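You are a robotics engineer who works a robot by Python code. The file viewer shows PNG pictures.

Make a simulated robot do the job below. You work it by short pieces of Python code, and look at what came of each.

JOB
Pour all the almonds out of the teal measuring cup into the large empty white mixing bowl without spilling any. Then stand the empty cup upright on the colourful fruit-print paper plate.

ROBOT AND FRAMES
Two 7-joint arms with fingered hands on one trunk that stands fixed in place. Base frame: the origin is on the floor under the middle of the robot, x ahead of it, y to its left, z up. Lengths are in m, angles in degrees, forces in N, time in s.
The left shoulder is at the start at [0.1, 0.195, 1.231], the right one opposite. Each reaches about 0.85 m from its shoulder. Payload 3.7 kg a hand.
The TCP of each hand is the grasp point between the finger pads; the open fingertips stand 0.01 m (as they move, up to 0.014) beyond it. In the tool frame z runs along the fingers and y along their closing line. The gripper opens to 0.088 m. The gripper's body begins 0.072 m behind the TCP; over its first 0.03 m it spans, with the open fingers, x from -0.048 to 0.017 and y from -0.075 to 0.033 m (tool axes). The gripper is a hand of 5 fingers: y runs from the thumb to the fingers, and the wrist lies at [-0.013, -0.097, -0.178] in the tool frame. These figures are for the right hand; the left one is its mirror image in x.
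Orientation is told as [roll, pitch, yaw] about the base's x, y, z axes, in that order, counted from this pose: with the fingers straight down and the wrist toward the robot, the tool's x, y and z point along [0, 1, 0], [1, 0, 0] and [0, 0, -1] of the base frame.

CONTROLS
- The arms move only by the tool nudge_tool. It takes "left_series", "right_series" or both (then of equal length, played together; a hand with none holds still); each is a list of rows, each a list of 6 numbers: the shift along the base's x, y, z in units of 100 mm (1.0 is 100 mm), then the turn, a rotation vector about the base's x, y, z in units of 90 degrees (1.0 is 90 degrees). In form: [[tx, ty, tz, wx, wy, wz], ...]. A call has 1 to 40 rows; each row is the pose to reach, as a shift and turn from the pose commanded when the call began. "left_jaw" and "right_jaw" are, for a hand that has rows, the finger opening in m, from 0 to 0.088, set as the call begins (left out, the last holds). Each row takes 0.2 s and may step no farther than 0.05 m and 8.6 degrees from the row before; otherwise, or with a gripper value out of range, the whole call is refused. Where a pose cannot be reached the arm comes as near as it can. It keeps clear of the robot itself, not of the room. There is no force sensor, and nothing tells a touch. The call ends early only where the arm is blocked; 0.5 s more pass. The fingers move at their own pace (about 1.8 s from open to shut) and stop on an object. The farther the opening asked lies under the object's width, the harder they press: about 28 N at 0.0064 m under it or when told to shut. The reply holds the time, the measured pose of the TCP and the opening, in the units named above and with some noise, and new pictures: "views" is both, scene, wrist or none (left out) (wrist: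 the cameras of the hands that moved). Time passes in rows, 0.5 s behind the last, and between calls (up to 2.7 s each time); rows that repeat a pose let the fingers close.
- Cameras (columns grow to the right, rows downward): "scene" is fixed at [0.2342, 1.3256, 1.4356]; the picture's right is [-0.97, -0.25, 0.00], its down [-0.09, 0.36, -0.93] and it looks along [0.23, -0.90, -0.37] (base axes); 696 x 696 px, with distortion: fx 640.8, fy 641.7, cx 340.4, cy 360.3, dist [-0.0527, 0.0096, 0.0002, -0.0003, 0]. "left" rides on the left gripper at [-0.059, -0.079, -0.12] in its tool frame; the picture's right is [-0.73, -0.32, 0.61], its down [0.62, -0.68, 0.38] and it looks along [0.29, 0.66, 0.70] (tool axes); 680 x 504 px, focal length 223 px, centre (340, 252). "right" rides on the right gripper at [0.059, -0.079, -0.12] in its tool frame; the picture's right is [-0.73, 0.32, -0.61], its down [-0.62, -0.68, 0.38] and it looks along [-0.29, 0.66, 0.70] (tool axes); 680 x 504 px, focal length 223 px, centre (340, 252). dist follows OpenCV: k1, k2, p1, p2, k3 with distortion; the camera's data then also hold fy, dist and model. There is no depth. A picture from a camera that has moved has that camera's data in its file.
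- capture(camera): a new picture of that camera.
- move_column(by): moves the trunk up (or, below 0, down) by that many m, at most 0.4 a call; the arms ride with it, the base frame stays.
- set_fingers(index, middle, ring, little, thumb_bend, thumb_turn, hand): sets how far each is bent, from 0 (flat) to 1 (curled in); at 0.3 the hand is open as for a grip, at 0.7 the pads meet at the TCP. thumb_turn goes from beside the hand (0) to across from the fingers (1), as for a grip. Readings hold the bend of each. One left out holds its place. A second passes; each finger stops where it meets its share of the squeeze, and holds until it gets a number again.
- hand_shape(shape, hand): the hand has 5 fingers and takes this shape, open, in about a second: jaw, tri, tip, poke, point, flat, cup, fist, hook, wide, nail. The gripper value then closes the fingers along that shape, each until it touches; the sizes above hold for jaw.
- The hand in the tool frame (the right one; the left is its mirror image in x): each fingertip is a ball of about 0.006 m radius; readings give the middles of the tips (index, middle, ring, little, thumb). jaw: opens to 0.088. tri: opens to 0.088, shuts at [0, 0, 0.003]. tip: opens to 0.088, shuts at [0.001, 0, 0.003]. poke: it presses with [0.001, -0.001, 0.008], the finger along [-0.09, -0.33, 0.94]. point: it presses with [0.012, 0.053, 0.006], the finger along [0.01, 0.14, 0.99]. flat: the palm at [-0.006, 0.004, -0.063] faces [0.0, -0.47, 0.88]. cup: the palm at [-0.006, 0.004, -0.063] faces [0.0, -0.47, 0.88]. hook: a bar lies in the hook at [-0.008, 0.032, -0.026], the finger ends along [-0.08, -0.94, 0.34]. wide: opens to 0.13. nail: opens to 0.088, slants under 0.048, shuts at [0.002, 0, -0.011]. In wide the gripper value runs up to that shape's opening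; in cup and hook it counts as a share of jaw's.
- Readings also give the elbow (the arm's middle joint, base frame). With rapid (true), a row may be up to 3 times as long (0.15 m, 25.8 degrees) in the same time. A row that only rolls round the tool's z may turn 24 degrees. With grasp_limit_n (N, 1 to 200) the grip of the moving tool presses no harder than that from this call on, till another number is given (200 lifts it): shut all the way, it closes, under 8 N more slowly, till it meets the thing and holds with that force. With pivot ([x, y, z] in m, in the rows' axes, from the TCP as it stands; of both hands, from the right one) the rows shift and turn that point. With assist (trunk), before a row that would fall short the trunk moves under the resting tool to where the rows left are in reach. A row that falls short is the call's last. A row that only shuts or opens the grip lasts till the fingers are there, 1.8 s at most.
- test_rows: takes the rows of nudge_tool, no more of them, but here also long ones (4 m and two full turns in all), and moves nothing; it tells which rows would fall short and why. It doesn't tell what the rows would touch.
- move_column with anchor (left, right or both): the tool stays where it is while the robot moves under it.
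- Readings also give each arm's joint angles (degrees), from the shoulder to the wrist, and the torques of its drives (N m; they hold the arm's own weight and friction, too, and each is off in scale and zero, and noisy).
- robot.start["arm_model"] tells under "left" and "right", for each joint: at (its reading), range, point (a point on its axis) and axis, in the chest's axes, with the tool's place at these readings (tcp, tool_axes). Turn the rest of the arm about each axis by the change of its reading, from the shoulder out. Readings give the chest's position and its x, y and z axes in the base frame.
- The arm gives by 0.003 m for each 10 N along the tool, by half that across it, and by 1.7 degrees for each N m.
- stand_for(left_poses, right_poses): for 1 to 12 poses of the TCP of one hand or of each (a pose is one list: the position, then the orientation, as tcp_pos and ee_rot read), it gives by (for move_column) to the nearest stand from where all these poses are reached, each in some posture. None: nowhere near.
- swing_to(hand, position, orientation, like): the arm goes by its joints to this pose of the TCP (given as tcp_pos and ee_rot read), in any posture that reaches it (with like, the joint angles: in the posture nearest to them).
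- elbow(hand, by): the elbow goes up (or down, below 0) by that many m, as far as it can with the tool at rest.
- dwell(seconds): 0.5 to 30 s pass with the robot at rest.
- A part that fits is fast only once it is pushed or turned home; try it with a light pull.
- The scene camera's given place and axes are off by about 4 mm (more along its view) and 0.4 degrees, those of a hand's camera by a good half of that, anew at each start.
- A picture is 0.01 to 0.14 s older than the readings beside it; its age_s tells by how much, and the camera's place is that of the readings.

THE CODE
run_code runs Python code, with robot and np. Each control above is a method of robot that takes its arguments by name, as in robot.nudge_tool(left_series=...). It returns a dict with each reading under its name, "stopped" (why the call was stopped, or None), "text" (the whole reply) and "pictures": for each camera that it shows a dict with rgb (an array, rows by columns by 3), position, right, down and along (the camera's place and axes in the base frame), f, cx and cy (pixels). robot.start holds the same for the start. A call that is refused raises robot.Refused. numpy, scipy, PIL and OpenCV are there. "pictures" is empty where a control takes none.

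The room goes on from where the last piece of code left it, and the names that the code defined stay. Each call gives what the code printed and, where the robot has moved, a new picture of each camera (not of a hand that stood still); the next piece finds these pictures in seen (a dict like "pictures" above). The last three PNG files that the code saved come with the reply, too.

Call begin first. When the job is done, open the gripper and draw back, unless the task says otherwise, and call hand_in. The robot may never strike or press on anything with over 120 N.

Request:
begin()

```text
The code runs in /workdir/runs/start0.
time_s: 0.0
left_tcp_pos: [0.354, 0.4914, 1.3432]
left_ee_rot: [0.0, -0.1, 0.1]
left_opening: 0.0877
left_shape: jaw
left_bend: [0.3, 0.3, 0.3, 0.3, 0.3, 0.97]
left_fingertips: [[-0.0049, 0.0494, 0.0021], [0.009, 0.0502, 0.0035], [0.0236, 0.0497, -0.0002], [0.0359, 0.0477, -0.0157], [0.0002, -0.0505, 0.0011]]
left_joint angles: [64.9, 110.9, -13.2, 101.6, 110.6, -92.0, 6.3]
left_joint torques: [0.64, 8.82, 4.74, -1.44, -0.07, 0.54, -0.06]
left_elbow: [0.0235, 0.5084, 1.3189]
right_tcp_pos: [0.3617, 0.0524, 1.3489]
right_ee_rot: [0.1, 0.0, 0.0]
right_opening: 0.0878
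right_shape: jaw
right_bend: [0.3, 0.3, 0.3, 0.3, 0.3, 0.97]
right_fingertips: [[0.0041, 0.0488, 0.0017], [-0.0086, 0.0496, 0.0028], [-0.0226, 0.0502, -0.0005], [-0.035, 0.048, -0.0159], [-0.0004, -0.0491, 0.0002]]
right_joint angles: [141.8, 14.9, -70.6, 111.0, -77.4, 107.3, -81.0]
right_joint torques: [10.4, 2.56, 6.19, -3.08, -0.43, -0.03, 0.0]
right_elbow: [0.3397, -0.2526, 1.4603]
trunk travel left (down, up): [-0.25, 0.165]
chest position: [0.0809, -0.0002, 1.234]
chest axes: [[0.9861, 0.0004, -0.1663], [-0.0004, 1.0, 0.0], [0.1663, 0.0001, 0.9861]]
at 0 s; pictures: scene, right, left
```

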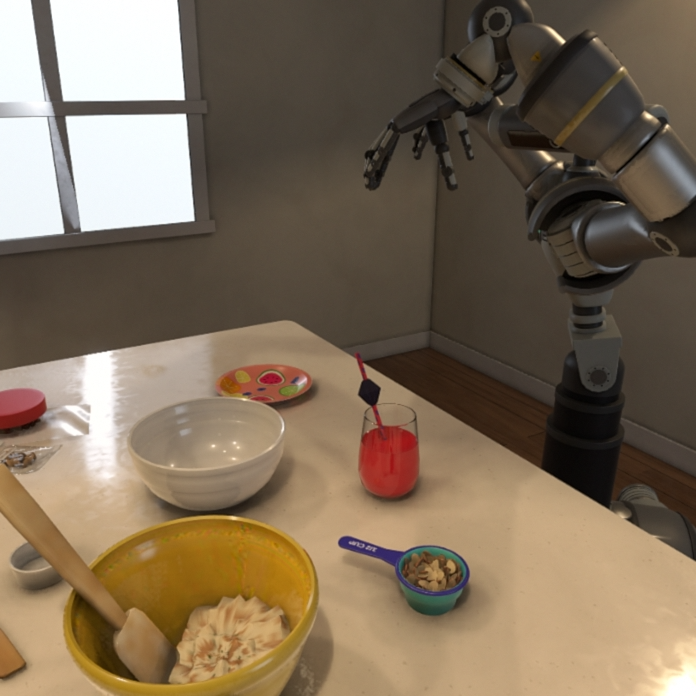

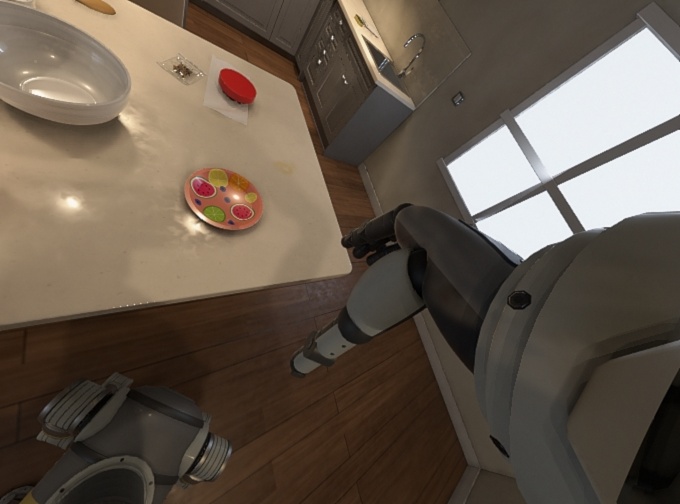

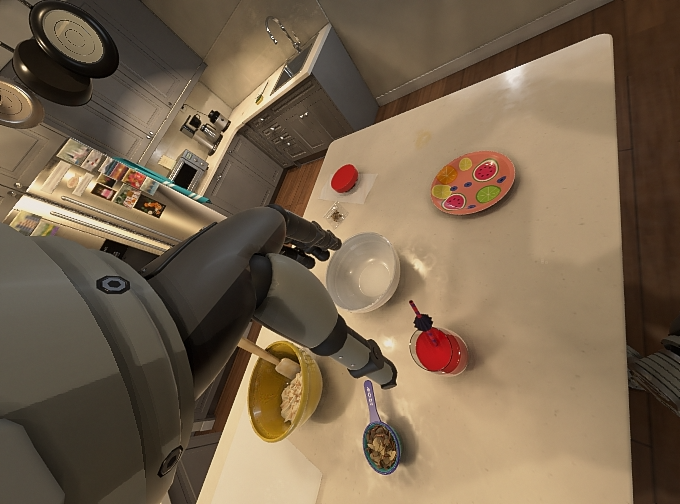

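```python
import numpy as np, cv2
from PIL import Image
print(robot.start.keys())
for k,p in robot.start['pictures'].items():
    print(k,{a:(b if a!='rgb' else b.shape) for a,b in p.items()})
print(robot.start['arm_model'])
P0=robot.start['pictures']
def crop(p,x0,y0,x1,y1,s,name):
    im=Image.fromarray(p['rgb']).crop((x0,y0,x1,y1)).resize((int((x1-x0)*s),int((y1-y0)*s)),Image.BICUBIC)
    im.save(name)
crop(P0['scene'],320,500,490,630,6,'a.png')
crop(P0['left'],320,280,490,490,5,'b.png')
```

```text
dict_keys(['stopped', 'text', 'time_s', 'left_tcp_pos', 'left_ee_rot', 'left_opening', 'left_shape', 'left_bend', 'left_fingertips', 'left_joint angles', 'left_joint torques', 'left_elbow', 'right_tcp_pos', 'right_ee_rot', 'right_opening', 'right_shape', 'right_bend', 'right_fingertips', 'right_joint angles', 'right_joint torques', 'right_elbow', 'trunk travel left (down, up)', 'chest position', 'chest axes', 'pictures', 'arm_model'])
scene {'position': array([0.2342, 1.3256, 1.4356]), 'right': array([-0.9676, -0.2526,  0.    ]), 'down': array([-0.093 ,  0.3563, -0.9297]), 'along': array([ 0.2349, -0.8996, -0.3682]), 'f': 640.8, 'cx': 340.4, 'cy': 360.3, 'fy': 641.7, 'dist': array([-0.0527,  0.0096,  0.0002, -0.0003,  0.    ]), 'model': 'radial', 'age_s': 0.052, 'rgb': (696, 696, 3)}
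right {'position': array([0.2811, 0.1117, 1.4707]), 'right': array([ 0.3232, -0.726 ,  0.607 ]), 'down': array([-0.6806, -0.6239, -0.3839]), 'along': array([ 0.6575, -0.2891, -0.6959]), 'f': 222.9, 'cx': 340.0, 'cy': 252.0, 'age_s': 0.029, 'rgb': (504, 680, 3)}
left {'position': array([0.2732, 0.4305, 1.463 ]), 'right': array([-0.3229, -0.726 , -0.6071]), 'down': array([-0.6818,  0.6233, -0.3828]), 'along': array([ 0.6564,  0.2903, -0.6963]), 'f': 222.9, 'cx': 340.0, 'cy': 252.0, 'age_s': 0.034, 'rgb': (504, 680, 3)}
{'left': {'at': [64.94, 110.86, -13.16, 101.65, 110.64, -91.98, 6.32], 'range': [[-66.0, 170.0], [-23.0, 147.0], [-147.0, 147.0], [2.0, 144.0], [-164.0, 164.0], [-115.0, 115.0], [-172.0, 172.0]], 'point': [[0.02, 0.125, 0.0], [0.02, 0.195, 0.0], [-0.0122, 0.2883, 0.0151], [-0.0692, 0.5084, 0.074], [-0.0103, 0.5256, 0.1564], [0.1271, 0.5028, 0.3121], [0.167, 0.5028, 0.2743]], 'axis': [[0.0, -1.0, 0.0], [0.4236, 0.0, 0.9058], [0.3226, -0.9344, -0.1509], [0.7278, 0.3468, -0.5916], [-0.6578, 0.1093, -0.7452], [-0.0752, -0.994, -0.0794], [-0.7262, 0.0, 0.6875]], 'slides': [False, False, False, False, False, False, False], 'tcp': [0.2522, 0.4902, 0.1529], 'tool_axes': [[-0.0005, 1.0, -0.0006], [0.9861, 0.0006, 0.1662], [0.1662, -0.0005, -0.9861]]}, 'right': {'at': [141.77, 14.9, -70.61, 111.02, -77.4, 107.29, -81.02], 'range': [[-66.0, 170.0], [-23.0, 147.0], [-147.0, 147.0], [2.0, 144.0], [-164.0, 164.0], [-115.0, 115.0], [-172.0, 172.0]], 'point': [[0.02, -0.125, 0.0], [0.02, -0.195, 0.0], [0.0797, -0.2207, 0.0758], [0.2157, -0.2532, 0.2645], [0.2, -0.1579, 0.2996], [0.1336, 0.0391, 0.3199], [0.1735, 0.0392, 0.2821]], 'axis': [[0.0, -1.0, 0.0], [0.7856, 0.0, -0.6188], [0.598, -0.2571, 0.7592], [-0.7938, -0.3209, 0.5166], [-0.3179, 0.9431, 0.0972], [-0.6791, -0.155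, -0.7175], [0.7262, 0.0005, -0.6875]], 'slides': [False, False, False, False, False, False, False], 'tcp': [0.2587, 0.0519, 0.1607], 'tool_axes': [[0.0004, 1.0, 0.0012], [0.9861, -0.0006, 0.1662], [0.1662, 0.0011, -0.9861]]}}
at 0 s; pictures: a.png, b.png
```

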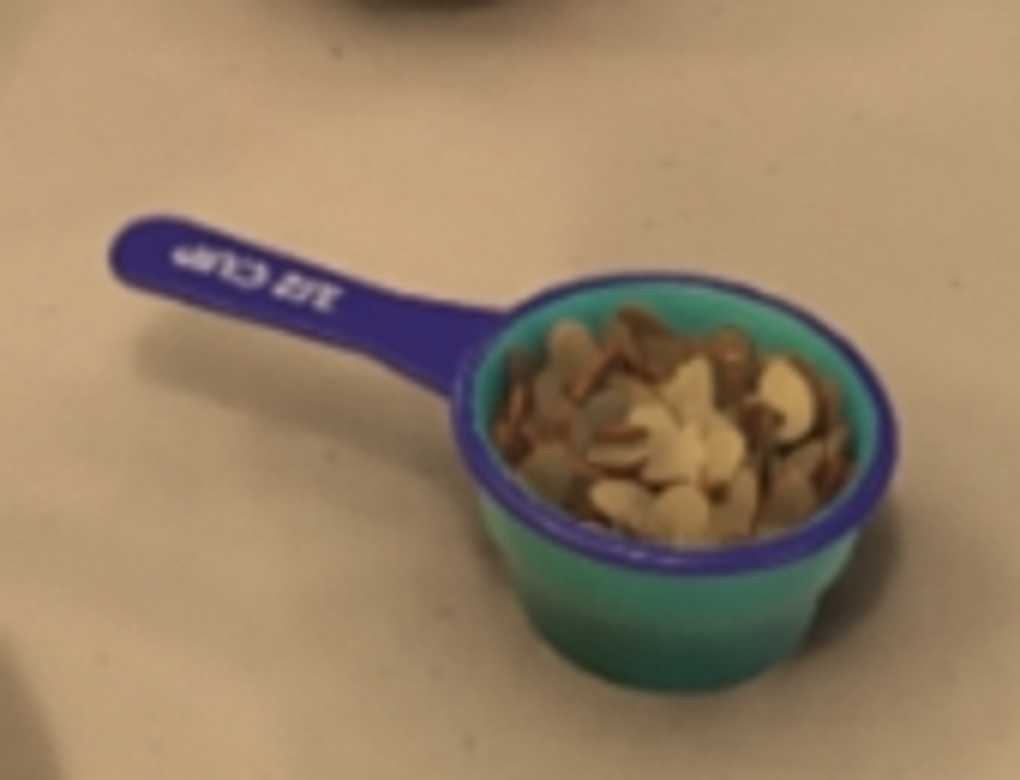

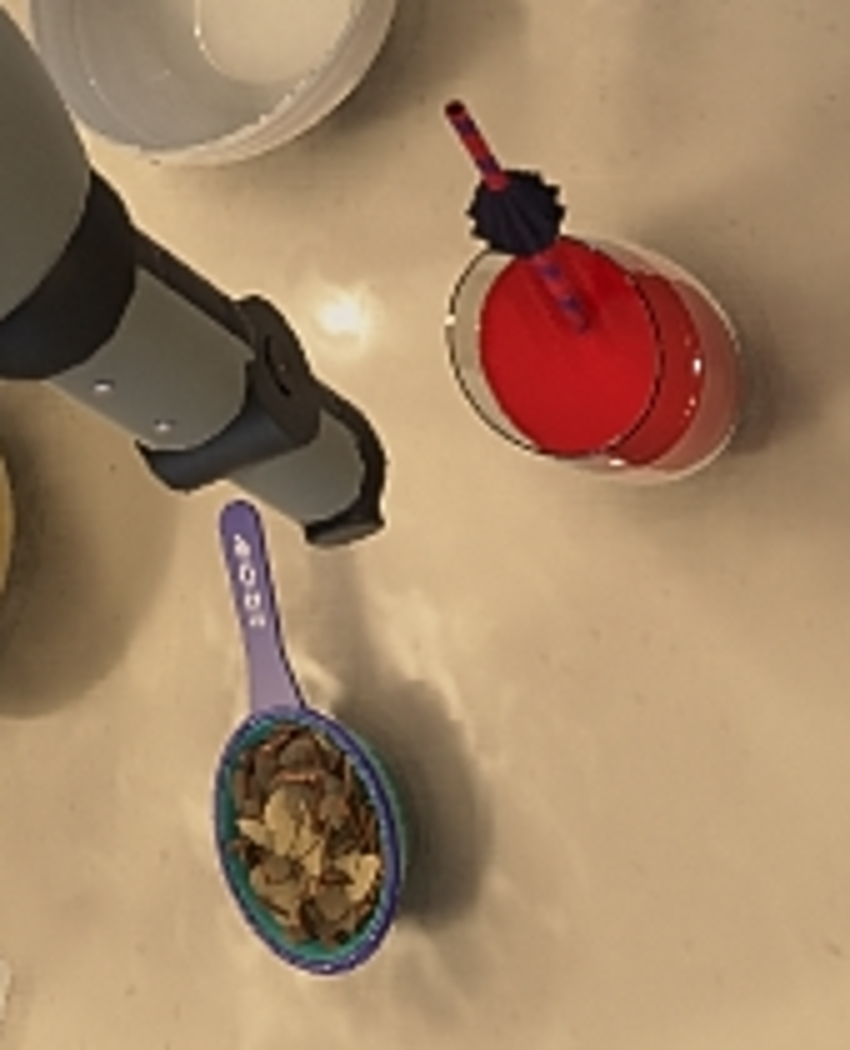

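```python
from scipy.spatial.transform import Rotation as Rot
from scipy.optimize import least_squares
def ray(p,u,v):
    if 'dist' in p:
        K=np.array([[p['f'],0,p['cx']],[0,p['fy'],p['cy']],[0,0,1]])
        x,y=cv2.undistortPoints(np.array([[[u,v]]],float),K,np.array(p['dist'],float))[0,0]
    else:
        x,y=(u-p['cx'])/p['f'],(v-p['cy'])/p['f']
    d=p['right']*x+p['down']*y+p['along']
    return np.array(p['position']),d/np.linalg.norm(d)
def proj(p,X):
    X=np.atleast_2d(X)-p['position']
    c=np.stack([X@p['right'],X@p['down'],X@p['along']],1)
    x=c[:,0]/c[:,2];y=c[:,1]/c[:,2]
    if 'dist' in p:
        k1,k2,p1,p2,k3=p['dist'];r2=x*x+y*y
        f=1+k1*r2+k2*r2**2+k3*r2**3
        x,y=x*f+2*p1*x*y+p2*(r2+2*x*x),y*f+p1*(r2+2*y*y)+2*p2*x*y
    return np.stack([p['f']*x+p['cx'],p.get('fy',p['f'])*y+p['cy']],1)
def tri(*obs):
    A=np.zeros((3,3));b=np.zeros(3);R=[]
    for p,u,v in obs:
        o,d=ray(p,u,v);M=np.eye(3)-np.outer(d,d);A+=M;b+=M@o;R.append((o,M))
    X=np.linalg.solve(A,b)
    return X.round(4),[round(float(np.linalg.norm(M@(X-o))),4) for o,M in R]
def onz(p,u,v,z):
    o,d=ray(p,u,v);return o+d*(z-o[2])/d[2]
S,L,R_=P0['scene'],P0['left'],P0['right']
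print('handle tip',tri((S,320+112/6,500+247/6),(L,320+238/5,280+502/5)))
print('cup ctr',tri((S,320+676/6,500+422/6),(L,320+308/5,280+840/5)))
print('straw tip',tri((S,358,354),(L,320+455/5,280+105/5)))
print('plate',tri((S,265,383),(L,473,183),(R_,224,199)))
print('bowl',tri((S,206,434),(L,361,272)))
print('corner',tri((S,290,321),(L,610,35),(R_,351,273)))
crop(S,110,340,440,520,3,'a.png')
crop(L,300,130,530,330,4,'b.png')
crop(R_,0,0,300,260,3,'c.png')
```

```text
handle tip (array([0.3915, 0.7181, 0.9543]), [0.0035, 0.0035])
cup ctr (array([0.2757, 0.7422, 0.9551]), [0.004, 0.004])
straw tip (array([0.4217, 0.5019, 1.1098]), [0.002, 0.002])
plate (array([0.6625, 0.2461, 0.9306]), [0.0064, 0.0089, 0.0046])
bowl (array([0.6148, 0.5959, 1.0005]), [0.0082, 0.0082])
corner (array([ 0.7655, -0.1956,  0.9094]), [0.0032, 0.0055, 0.0023])
at 0 s; pictures: a.png, b.png, c.png
```

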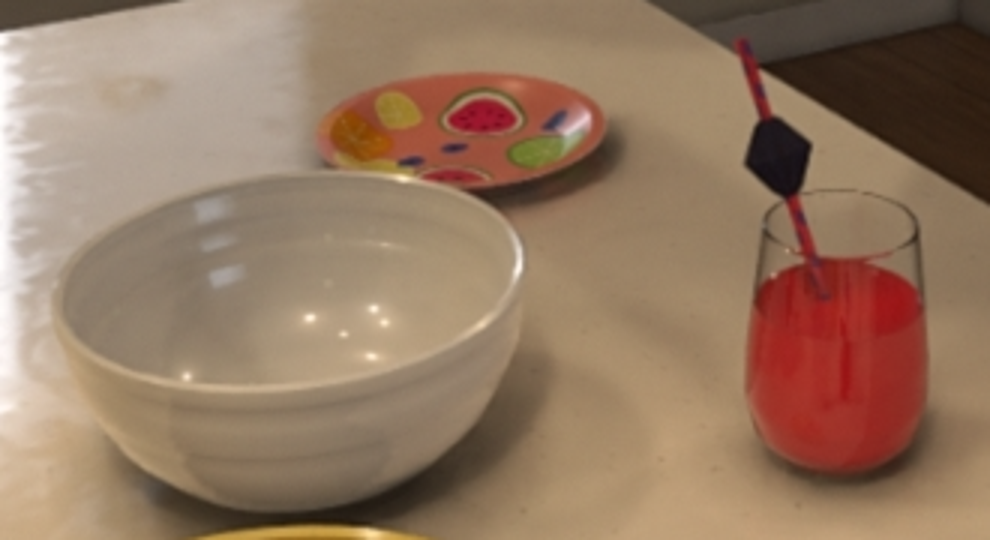

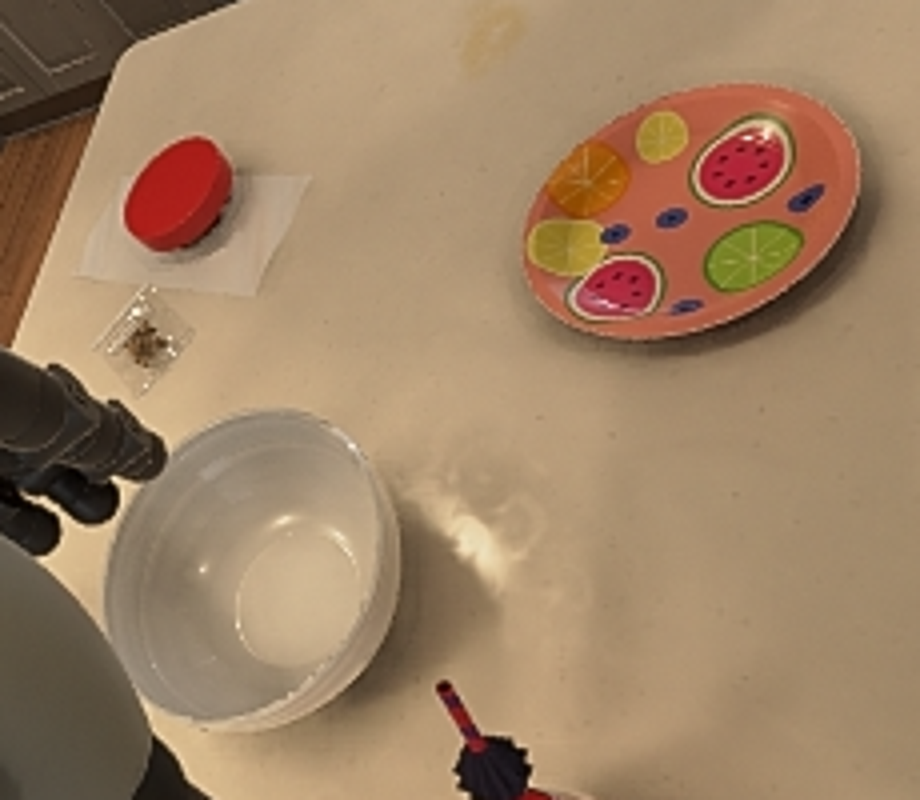

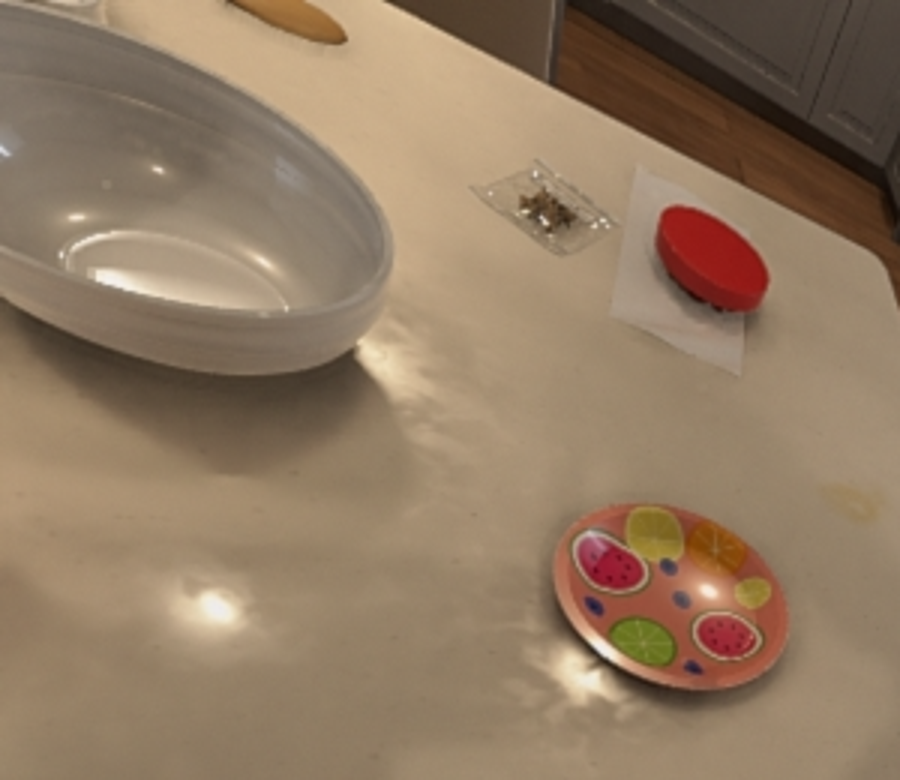

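```python
def fitcirc(obs,x0):
    def res(x):
        r=[]
        for p,pts in obs:
            t=np.linspace(0,2*np.pi,720)
            C=proj(p,np.stack([x[0]+x[3]*np.cos(t),x[1]+x[3]*np.sin(t),x[2]+0*t],1))
            for q in pts:
                d=np.linalg.norm(C-q,axis=1);i=d.argmin();tn=C[(i+1)%719]-C[i-1];tn/=np.linalg.norm(tn)
                r.append(tn[0]*(q-C[i])[1]-tn[1]*(q-C[i])[0])
        return r
    s=least_squares(res,x0,diff_step=1e-4)
    return s.x.round(4),np.round(np.sqrt(np.mean(s.fun**2)),2)
def cp(pts,x0,y0,s): return np.array(pts,float)/s+[x0,y0]-0.5
print('cup',fitcirc([(S,cp([(453,400),(660,271),(898,440),(690,576),(520,525),(820,318),(830,545),(540,298)],320,500,6)),(L,cp([(215,800),(402,870),(330,974),(250,910),(365,755),(232,735),(385,940)],320,280,5))],[.276,.742,.955,.04]))
print('bowl',fitcirc([(S,cp([(53,305),(320,171),(526,260),(260,398),(130,372),(450,352),(150,207),(470,197)],110,340,3)),(L,cp([(105,595),(270,407),(380,520),(215,722),(340,645),(170,452),(135,695)],300,130,4)),(R_,cp([(393,255),(260,318),(100,288),(200,68),(330,165),(50,10)],0,0,3))],[.615,.596,1.0,.1]))
print('plate',fitcirc([(S,cp([(316,135),(470,72),(607,122),(520,183),(380,85),(570,92)],110,340,3)),(L,cp([(523,255),(750,83),(860,170),(640,339),(780,288),(610,128)],300,130,4)),(R_,cp([(554,570),(630,503),(789,620),(710,690),(610,665),(740,542)],0,0,3))],[.66,.246,.93,.08]))
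print('glass rim',fitcirc([(S,cp([(763,222),(840,189),(918,225),(850,258)],110,340,3)),(L,cp([(447,325),(662,365),(585,458),(500,438),(620,268)],320,280,5))],[.39,.55,1.02,.035]))
print('yellow',fitcirc([(S,np.array([(64,620),(200,515),(318,590),(270,665),(110,550),(280,532)],float)),(L,np.array([(248,400),(275,341),(303,375),(270,442),(295,420),(255,365)],float))],[.5,.9,1.02,.11]))
for uv in [(320,335),(450,418),(550,478),(690,563)]: print('edge',onz(S,*uv,0.91).round(3))
for uv in [(614,100),(620,250),(626,400),(630,500)]: print('edgeL',onz(L,*uv,0.91).round(3))
print(robot.start['text'][:200])
```

```text
cup (array([0.2793, 0.7416, 0.9562, 0.0421]), np.float64(1.17))
bowl (array([0.6159, 0.5973, 1.0122, 0.1084]), np.float64(1.18))
plate (array([0.6704, 0.2463, 0.932 , 0.095 ]), np.float64(0.85))
glass rim (array([0.3672, 0.534 , 1.038 , 0.037 ]), np.float64(1.5))
yellow (array([0.4692, 0.9286, 1.0432, 0.1088]), np.float64(1.19))
edge [ 0.661 -0.11   0.91 ]
edge [0.305 0.266 0.91 ]
edge [0.136 0.433 0.91 ]
edge [-0.029  0.597  0.91 ]
edgeL [ 0.612 -0.05   0.91 ]
edgeL [0.371 0.192 0.91 ]
edgeL [0.206 0.358 0.91 ]
edgeL [0.122 0.442 0.91 ]
time_s: 0.0
left_tcp_pos: [0.354, 0.4914, 1.3432]
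left_ee_rot: [0.0, -0.1, 0.1]
left_opening: 0.0877
left_shape: jaw
left_bend: [0.3, 0.3, 0.3, 0.3, 0.3, 0.97]
left_fingertips: [[-0.0049, 0.0494, 0.00
at 0 s; pictures: none, as the robot has not moved
```

```python
AM=robot.start['arm_model']['left']
R0=np.array([[0,1,0],[1,0,0],[0,0,-1]],float).T
def e2R(e): return Rot.from_euler('xyz',e,degrees=True).as_matrix()@R0
def R2e(R): return Rot.from_matrix(R@R0.T).as_euler('xyz',degrees=True)
st=robot.start
def chest(r): return np.array(r['chest position']),np.array(r['chest axes']).T
def fk(q,ch):
    Rm=np.eye(3);t=np.zeros(3);pts=[]
    for i in range(7):
        a=np.array(AM['axis'][i]);p=np.array(AM['point'][i])
        pts.append(Rm@p+t)
        Ri=Rot.from_rotvec(a/np.linalg.norm(a)*np.radians(q[i]-AM['at'][i])).as_matrix()
        t=Rm@(p-Ri@p)+t;Rm=Rm@Ri
    c,C=ch
    return c+C@(Rm@np.array(AM['tcp'])+t),C@Rm@np.array(AM['tool_axes']).T,[c+C@p for p in pts]
CH=chest(st)
p,Rm,pts=fk(st['left_joint angles'],CH);print(p,Rm.round(3),np.round(pts,3))
rng=np.array(AM['range'])
def ik(p,Rt,q0,ch,w=0.0005):
    def res(q):
        a,B,_=fk(q,ch)
        return np.r_[(a-p)*10,Rot.from_matrix(B@Rt.T).as_rotvec(),w*np.radians(q-q0)*10]
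    s=least_squares(res,np.clip(q0,rng[:,0]+3,rng[:,1]-3),bounds=(rng[:,0]+2,rng[:,1]-2))
    return s.x,np.linalg.norm(s.fun[:3])/10,np.degrees(np.linalg.norm(s.fun[3:6]))
def graspR(phi,th):
    f,t=np.radians([phi,th]);a=np.array([np.cos(f),np.sin(f),0]);l=np.array([-np.sin(f),np.cos(f),0]);u=np.array([0,0,1.])
    z=a*np.cos(t)-u*np.sin(t);return np.stack([np.cross(l,z),l,z],1)
cup=np.array([.279,.742,.945])
for phi in (-45,-20,0,20,45,60):
    q,e1,e2=ik(cup,graspR(phi,45),np.array([20,80,0,60,60,-20,0.]),CH)
    print(phi,q.round(0),round(e1,4),round(e2,1),fk(q,CH)[2][3].round(3),fk(q,CH)[2][5].round(3),R2e(graspR(phi,45)).round(1))
crop(S,340,0,600,260,4,'a.png')
```

```text
[0.35472286 0.49064878 1.34262084] [[-0.003  1.    -0.001]
 [ 1.     0.003 -0.   ]
 [-0.    -0.001 -1.   ]] [[0.101 0.125 1.231]
 [0.101 0.195 1.231]
 [0.071 0.288 1.251]
 [0.025 0.508 1.319]
 [0.096 0.525 1.39 ]
 [0.258 0.503 1.521]
 [0.291 0.503 1.477]]
-45 [-18.  52.  70.  54.  95. -74. -14.] 0.0 0.0 [0.026 0.473 1.062] [0.115 0.769 1.062] [-45.   0.  45.]
-20 [-27.  40.  69.  80.  79. -52.  21.] 0.0 0.0 [-0.031  0.429  1.032] [0.119 0.697 1.062] [-45.   0.  70.]
0 [-15.  30.  71.  93.  45. -55.  48.] 0.0 0.0 [-0.004  0.388  0.979] [0.144 0.645 1.062] [-45.   0.  90.]
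20 [-32. 124. -59. 102. 162.  45.  81.] 0.0 0.0 [0.222 0.485 1.344] [0.186 0.605 1.062] [-45.   0. 110.]
45 [ 101.  114. -121.  103.   21.  -69.  170.] 0.0 0.0 [-0.009  0.51   1.212] [0.252 0.578 1.062] [-45.   0. 135.]
60 [ 124.  112. -134.   99.   23.  -87.  170.] 0.0 0.0 [0.014 0.511 1.169] [0.296 0.577 1.062] [-45.   0. 150.]
at 0 s; pictures: a.png
```

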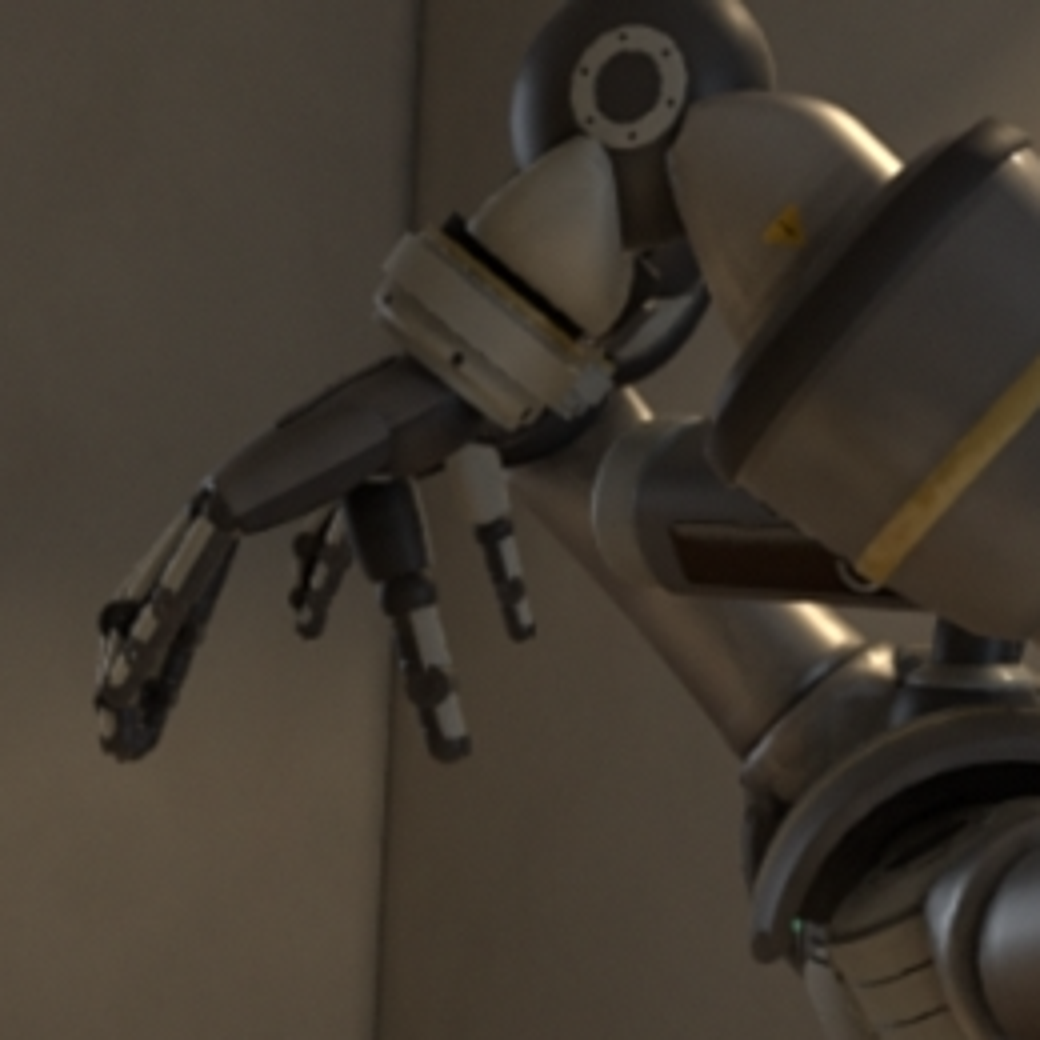

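```python
def show(r,keys=('left_tcp_pos','left_ee_rot','left_opening','left_bend','left_joint angles','left_elbow','chest position','stopped')):
    print({k:r[k] for k in keys})
r=robot.hand_shape(shape='wide',hand='left');show(r);print(r['left_fingertips'])
ims=[]
for o in (0.13,0.10,0.085,0.07):
    r=robot.nudge_tool(left_series=[[0]*6]*4,left_jaw=o,views='scene')
    print(o,r['left_opening'],r['left_bend'],r['left_fingertips'])
    p=r['pictures']['scene']
    im=cv2.resize(p['rgb'][80:200,345:480],None,fx=5,fy=5,interpolation=cv2.INTER_CUBIC)
    im=(255*(im/255.)**0.6).astype(np.uint8)
    Rm=e2R(r['left_ee_rot']);T=np.array(r['left_tcp_pos'])+np.array(r['left_fingertips'])@Rm.T
    for q in proj(p,T): cv2.circle(im,tuple(((q+.5-[345,80])*5).astype(int).tolist()),3,(255,0,0),-1)
    ims.append(im)
Image.fromarray(np.vstack([np.hstack(ims[:2]),np.hstack(ims[2:])])).save('a.png')
```

```text
{'left_tcp_pos': [0.3542, 0.4912, 1.3432], 'left_ee_rot': [0.0, -0.1, 0.0], 'left_opening': 0.1269, 'left_bend': [0.15, 0.17, 0.15, 0.05, 0.0, 1.0], 'left_joint angles': [64.9, 110.9, -13.1, 101.7, 110.6, -92.0, 6.4], 'left_elbow': [0.0235, 0.5084, 1.3189], 'chest position': [0.0809, -0.0002, 1.234], 'stopped': None}
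[[-0.0044, 0.0692, -0.0102], [0.0095, 0.0691, -0.0097], [0.0228, 0.0683, -0.0113], [0.0368, 0.0625, -0.0281], [0.0002, -0.0701, -0.0116]]
0.13 0.1298 [0.13, 0.15, 0.12, 0.01, 0.0, 1.0] [[-0.0049, 0.0695, -0.0119], [0.009, 0.0717, -0.0104], [0.0229, 0.0705, -0.0138], [0.038, 0.0635, -0.0301], [0.0, -0.0714, -0.0131]]
0.1 0.1007 [0.27, 0.26, 0.25, 0.21, 0.08, 0.97] [[-0.0044, 0.0554, -0.0003], [0.009, 0.0557, -0.0004], [0.0226, 0.0563, -0.0032], [0.0372, 0.0538, -0.0206], [0.0001, -0.0564, -0.0023]]
0.085 0.0817 [0.31, 0.32, 0.32, 0.31, 0.33, 0.97] [[-0.0047, 0.0485, 0.0036], [0.0087, 0.0474, 0.003], [0.0234, 0.0488, -0.0003], [0.0373, 0.0482, -0.0155], [-0.0004, -0.0483, 0.0014]]
0.07 0.0703 [0.38, 0.38, 0.38, 0.38, 0.38, 0.99] [[-0.0046, 0.0408, 0.0031], [0.0094, 0.0411, 0.0043], [0.0234, 0.0414, 0.0002], [0.0367, 0.0417, -0.0128], [0.0003, -0.0423, 0.003]]
at 8 s; pictures: scene, left, a.png
```

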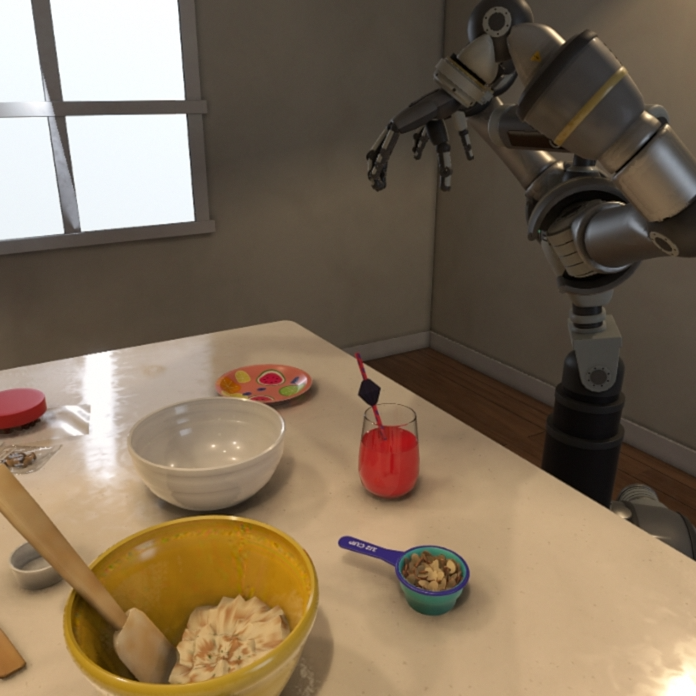

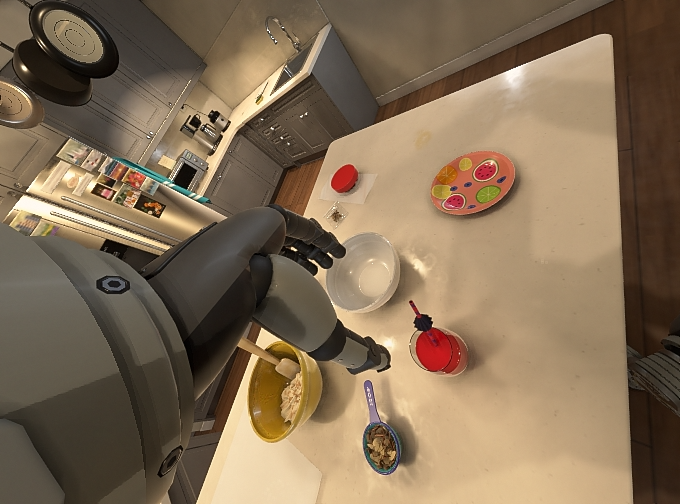

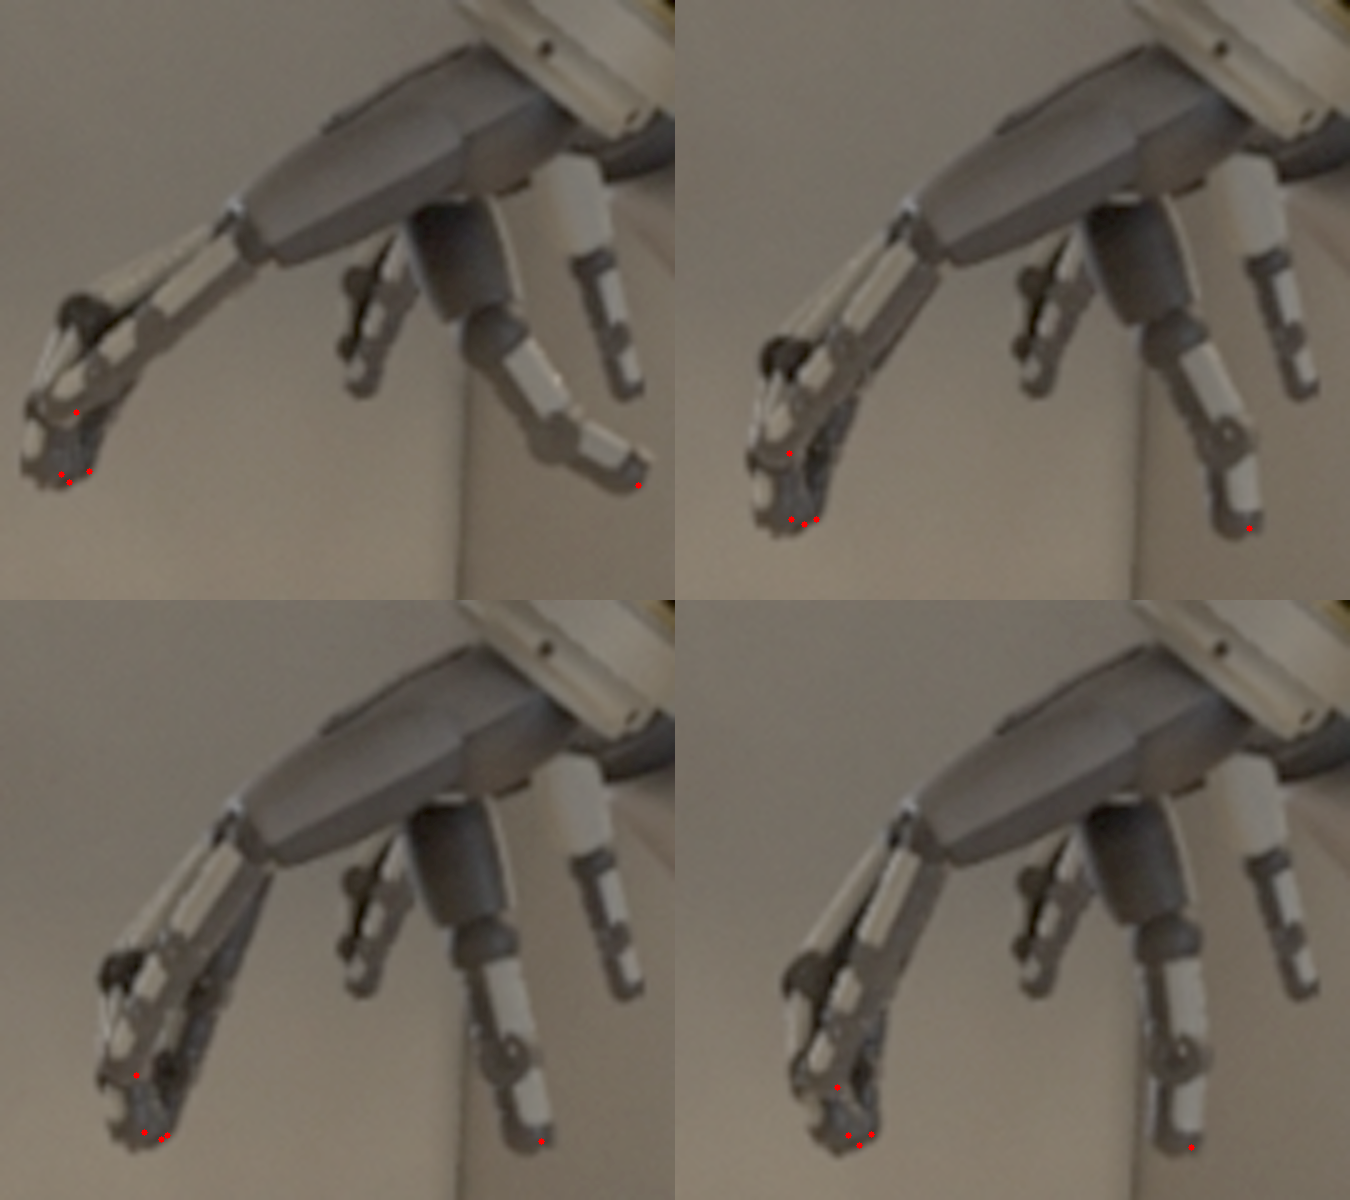

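```python
def family(p,Rt,ch,n=40,seed=0):
    g=np.random.default_rng(seed);out=[]
    for i in range(n):
        q0=rng[:,0]+g.random(7)*(rng[:,1]-rng[:,0])
        q,e1,e2=ik(p,Rt,q0,ch)
        if e1<.002 and e2<1: out.append((q,fk(q,ch)[2][3]))
    out.sort(key=lambda t:t[1][2]);return out
for q,e in family(cup,graspR(38,45),CH,30): print(q.round(0),e.round(3))
print(robot.stand_for(left_poses=[list(cup)+list(R2e(graspR(38,45)))]))
```

```text
[ 18.  17.  71. 104. -13. -67.  69.] [0.153 0.318 0.925]
[ 13.  18.  69. 104. -11. -68.  75.] [0.128 0.327 0.925]
[  36.   13.   83.  104.  162.   62. -132.] [0.247 0.296 0.948]
[ -5.  27.  59. 104.  -4. -71.  96.] [0.041 0.368 0.951]
[ 160.  145. -126.  104.    2.  -71.  113.] [-0.011  0.405  0.997]
[ 160.  145. -126.  104.    2.  -71.  113.] [-0.011  0.405  0.997]
[  55.   12.   95.  104.  159.   55. -154.] [0.327 0.294 1.006]
[ 65.  13. 101. 104. -21. -51.  14.] [0.358 0.301 1.046]
[  68.   14.  103.  104.  159.   50. -170.] [0.366 0.304 1.06 ]
[ 85.  19. 113. 104. 162.  44. 167.] [0.392 0.33  1.14 ]
[ 85.  19. 113. 104. 162.  44. 167.] [0.392 0.331 1.14 ]
[ 85.  19. 113. 104. 162.  44. 167.] [0.392 0.331 1.142]
[ 117.  122. -127.  104.   15.  -65.  155.] [-0.042  0.49   1.168]
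[ 99.  26. 120. 104. -12. -40. -37.] [0.388 0.364 1.214]
[  99.  116. -120.  104. -162.   62.  -13.] [-0.023  0.505  1.216]
[  32.  111.  -80.  104.   21.  -52. -162.] [0.07  0.516 1.316]
[134.  46. 130. 104.   8. -39. -97.] [0.286 0.452 1.336]
[ 167.   61.  124.  104. -161.   45.   45.] [0.168 0.499 1.352]
[ 150.   55.  129.  104.   15.  -41. -118.] [0.225 0.48  1.353]
[ -16.  120.  -55.  104. -162.   44.   48.] [0.179 0.496 1.353]
[ 163.   60.  125.  104. -162.   44.   48.] [0.18  0.495 1.353]
{'stopped': None, 'text': 'by: 0.0', 'by': 0.0, 'pictures': {}}
at 8 s; pictures: scene
```

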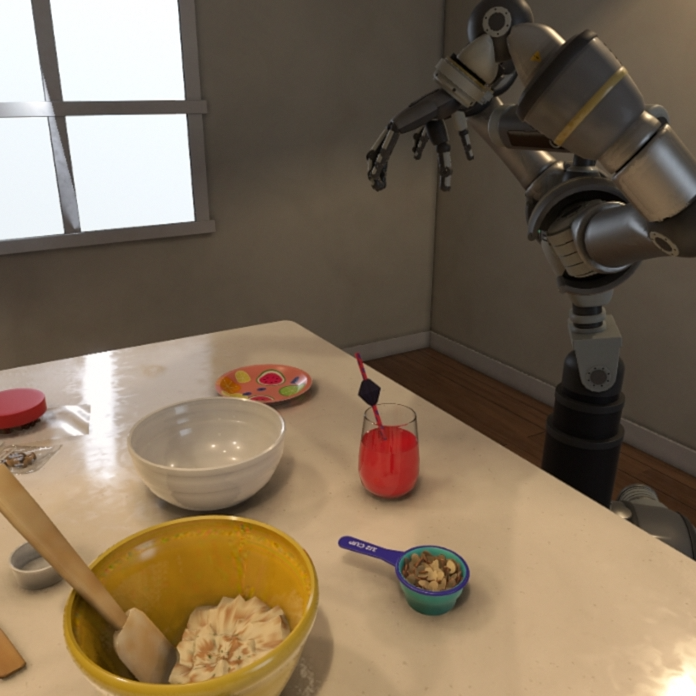

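```python
ZT=0.910
BOWL=np.array([.616,.597,1.012]);BR=.108
def seg(a,b,n): return np.linspace(a,b,n)
# obstacle point clouds
t=np.linspace(0,2*np.pi,48,endpoint=False)
def ring(c,r,z): return np.stack([c[0]+r*np.cos(t),c[1]+r*np.sin(t),z+0*t],1)
OB={'bowl':np.vstack([ring(BOWL,r,z) for r,z in[(.108,1.012),(.102,1.012),(.1,.98),(.085,.95),(.06,.925)]]),
 'glass':np.vstack([ring([.367,.534],r,z) for r,z in[(.037,1.038),(.042,1.0),(.045,.96)]]+[seg(np.array([.385,.52,1.02]),np.array([.422,.502,1.112]),10),ring([.405,.51],.017,1.07)]),
 'yellow':np.vstack([ring([.469,.929],r,z) for r,z in[(.112,1.043),(.1,.99)]])}
W=np.array([.013,-.097,-.178]);HA=np.array([0,.6,.8])
HS=[(np.array(c),r) for c,r in [((-.005,.05,.002),.008),((.009,.05,.003),.008),((.023,.05,0),.008),((.036,.05,-.016),.008),((0,-.05,.001),.008),((-.008,.052,-.035),.01),((.025,.052,-.035),.01),((.04,.04,-.045),.009),((-.008,.022,-.07),.013),((.035,.02,-.07),.014),((0,-.04,-.04),.012),((-.005,-.03,-.07),.018),((.03,-.02,-.09),.018)]]+[(W+HA*.07,.046),(W+HA*.035,.04),(W,.045),(np.array([-.059,-.079,-.12]),.028)]
HN=['f']*13+['flange','w2','wrist','cam']
def clear(p,Rm,arm=None,extra=()):
    Sp=[(p+Rm@c,r,n) for (c,r),n in zip(HS,HN)]+list(extra)
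    if arm is not None:
        Sp+=[(x,.058,'fore') for x in seg(arm[4],arm[5],6)[:-1]]+[(x,.06,'up') for x in seg(arm[2],arm[3],5)]+[(arm[4],.06,'elb')]
    out={}
    for k,O in OB.items():
        out[k]=min((round(float(np.linalg.norm(O-c,axis=1).min()-r),3),n) for c,r,n in Sp)
    out['table']=min((round(float(c[2]-r-ZT),3),n) for c,r,n in Sp if c[0]+c[1]>.568-r*1.4)
    return out
def Rz(a): return Rot.from_euler('z',a,degrees=True).as_matrix()
def Ry(a): return Rot.from_euler('y',a,degrees=True).as_matrix()
def pourpose(T,gam,lip,psi,th,off=(.012,-.010),psih=-52):
    # cup frame: x=pour dir, z=axis, origin rim centre
    Rc=Rz(gam)@Ry(T);C=lip-Rc@[.042,0,0]
    Rm=Rc@graspR(-psi,th);p=C+Rc@Rz(-psi)@[off[0],0,off[1]]
    ex=[(C+Rc@Rz(psih-psi)@[s,0,0],.009,'handle') for s in (.05,.07,.09,.112)]+[(C+Rc@[0,0,-.025],.04,'cup')]
    return p,Rm,ex
SH=np.array([.1,.195,1.231])
for psi in (0,15,25):
  print('psi',psi)
  for T,z in [(0,1.10),(30,1.08),(60,1.05),(90,1.04),(115,1.045),(135,1.055)]:
    row=[]
    for gam in range(80,-150,-20):
        lip=np.array([BOWL[0]-.015,BOWL[1]-.012,z]);p,Rm,ex=pourpose(T,gam,lip,psi,45)
        c=clear(p,Rm,None,ex);d=np.linalg.norm(p+Rm@W-SH)
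        row.append('%4d:%.2f/%3d/%3d'%(gam,d,c['glass'][0]*1000,c['bowl'][0]*1000) if d<.63 else '')
    print(T,' '.join(x for x in row if x))
```

```text
psi 0
0   80:0.61/108/ 37   60:0.54/ 94/ 36   40:0.49/ 78/ 35   20:0.45/ 52/ 36    0:0.45/ 36/ 37  -20:0.47/ 56/ 39  -40:0.53/ 96/ 42  -60:0.59/109/ 46
30   60:0.60/100/ 36   40:0.56/101/ 35   20:0.52/104/ 36    0:0.51/ 94/ 37  -20:0.51/ 92/ 39  -40:0.53/106/ 42  -60:0.56/106/ 45  -80:0.60/ 93/ 46
60   20:0.62/110/  8    0:0.59/114/  6  -20:0.56/123/  7  -40:0.54/121/  7  -60:0.54/110/  6  -80:0.55/ 99/  6 -100:0.57/ 85/  6 -120:0.60/ 91/  7 -140:0.63/114/  7
90  -20:0.63/135/ -3  -40:0.58/126/ -3  -60:0.53/108/ -6  -80:0.50/ 98/ -6 -100:0.49/ 55/ -6 -120:0.50/ 29/ -1 -140:0.53/ 50/  2
115  -40:0.61/116/  1  -60:0.54/104/  1  -80:0.49/103/  0 -100:0.46/ 47/  0 -120:0.45/ -4/  3 -140:0.48/ 18/  7
135  -60:0.56/ 99/ 15  -80:0.49/108/ 16 -100:0.45/ 59/ 15 -120:0.44/ -8/ 16 -140:0.47/-16/ 19
psi 15
0   80:0.57/108/ 37   60:0.50/ 87/ 36   40:0.46/ 67/ 35   20:0.44/ 37/ 36    0:0.46/ 40/ 37  -20:0.50/ 75/ 39  -40:0.56/106/ 42  -60:0.63/ 87/ 46
30   80:0.61/109/ 37   60:0.57/101/ 36   40:0.53/105/ 35   20:0.52/101/ 36    0:0.51/ 97/ 37  -20:0.53/107/ 39  -40:0.56/105/ 42  -60:0.60/ 84/ 45
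60   20:0.62/110/ 28    0:0.60/114/ 28  -20:0.58/123/ 30  -40:0.58/107/ 31  -60:0.57/ 86/ 30  -80:0.58/ 87/ 30 -100:0.60/103/ 29 -120:0.62/111/ 28
90  -40:0.61/108/ 21  -60:0.57/ 89/ 21  -80:0.53/ 90/ 20 -100:0.51/ 68/ 19 -120:0.51/ 39/ 18 -140:0.53/ 51/ 18
115  -60:0.58/ 87/ 25  -80:0.52/ 88/ 25 -100:0.47/ 73/ 24 -120:0.45/ 22/ 23 -140:0.47/ 10/ 23
135  -60:0.59/ 84/ 35  -80:0.52/ 86/ 35 -100:0.47/ 79/ 34 -120:0.44/ 24/ 33 -140:0.45/-27/ 33
psi 25
0   80:0.54/106/ 37   60:0.48/ 85/ 36   40:0.44/ 53/ 35   20:0.44/ 32/ 36    0:0.47/ 50/ 37  -20:0.52/ 90/ 39  -40:0.59/ 88/ 42
30   80:0.58/108/ 37   60:0.55/103/ 36   40:0.52/107/ 35   20:0.52/ 99/ 36    0:0.53/103/ 37  -20:0.55/117/ 39  -40:0.59/ 90/ 42  -60:0.63/ 76/ 45
60   20:0.62/110/ 34    0:0.61/114/ 36  -20:0.60/123/ 38  -40:0.60/ 94/ 41  -60:0.60/ 75/ 45  -80:0.61/ 82/ 47 -100:0.62/107/ 45 -120:0.63/124/ 45
90  -60:0.59/ 79/ 40  -80:0.56/ 80/ 39 -100:0.53/ 80/ 39 -120:0.52/ 50/ 37 -140:0.53/ 53/ 36
115  -60:0.60/ 81/ 44  -80:0.54/ 77/ 43 -100:0.49/ 84/ 42 -120:0.46/ 33/ 41 -140:0.46/ 10/ 39
135  -60:0.62/ 82/ 46  -80:0.54/ 75/ 44 -100:0.48/ 88/ 43 -120:0.44/ 34/ 42 -140:0.44/-17/ 42
at 8 s; pictures: none, as the robot has not moved
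```

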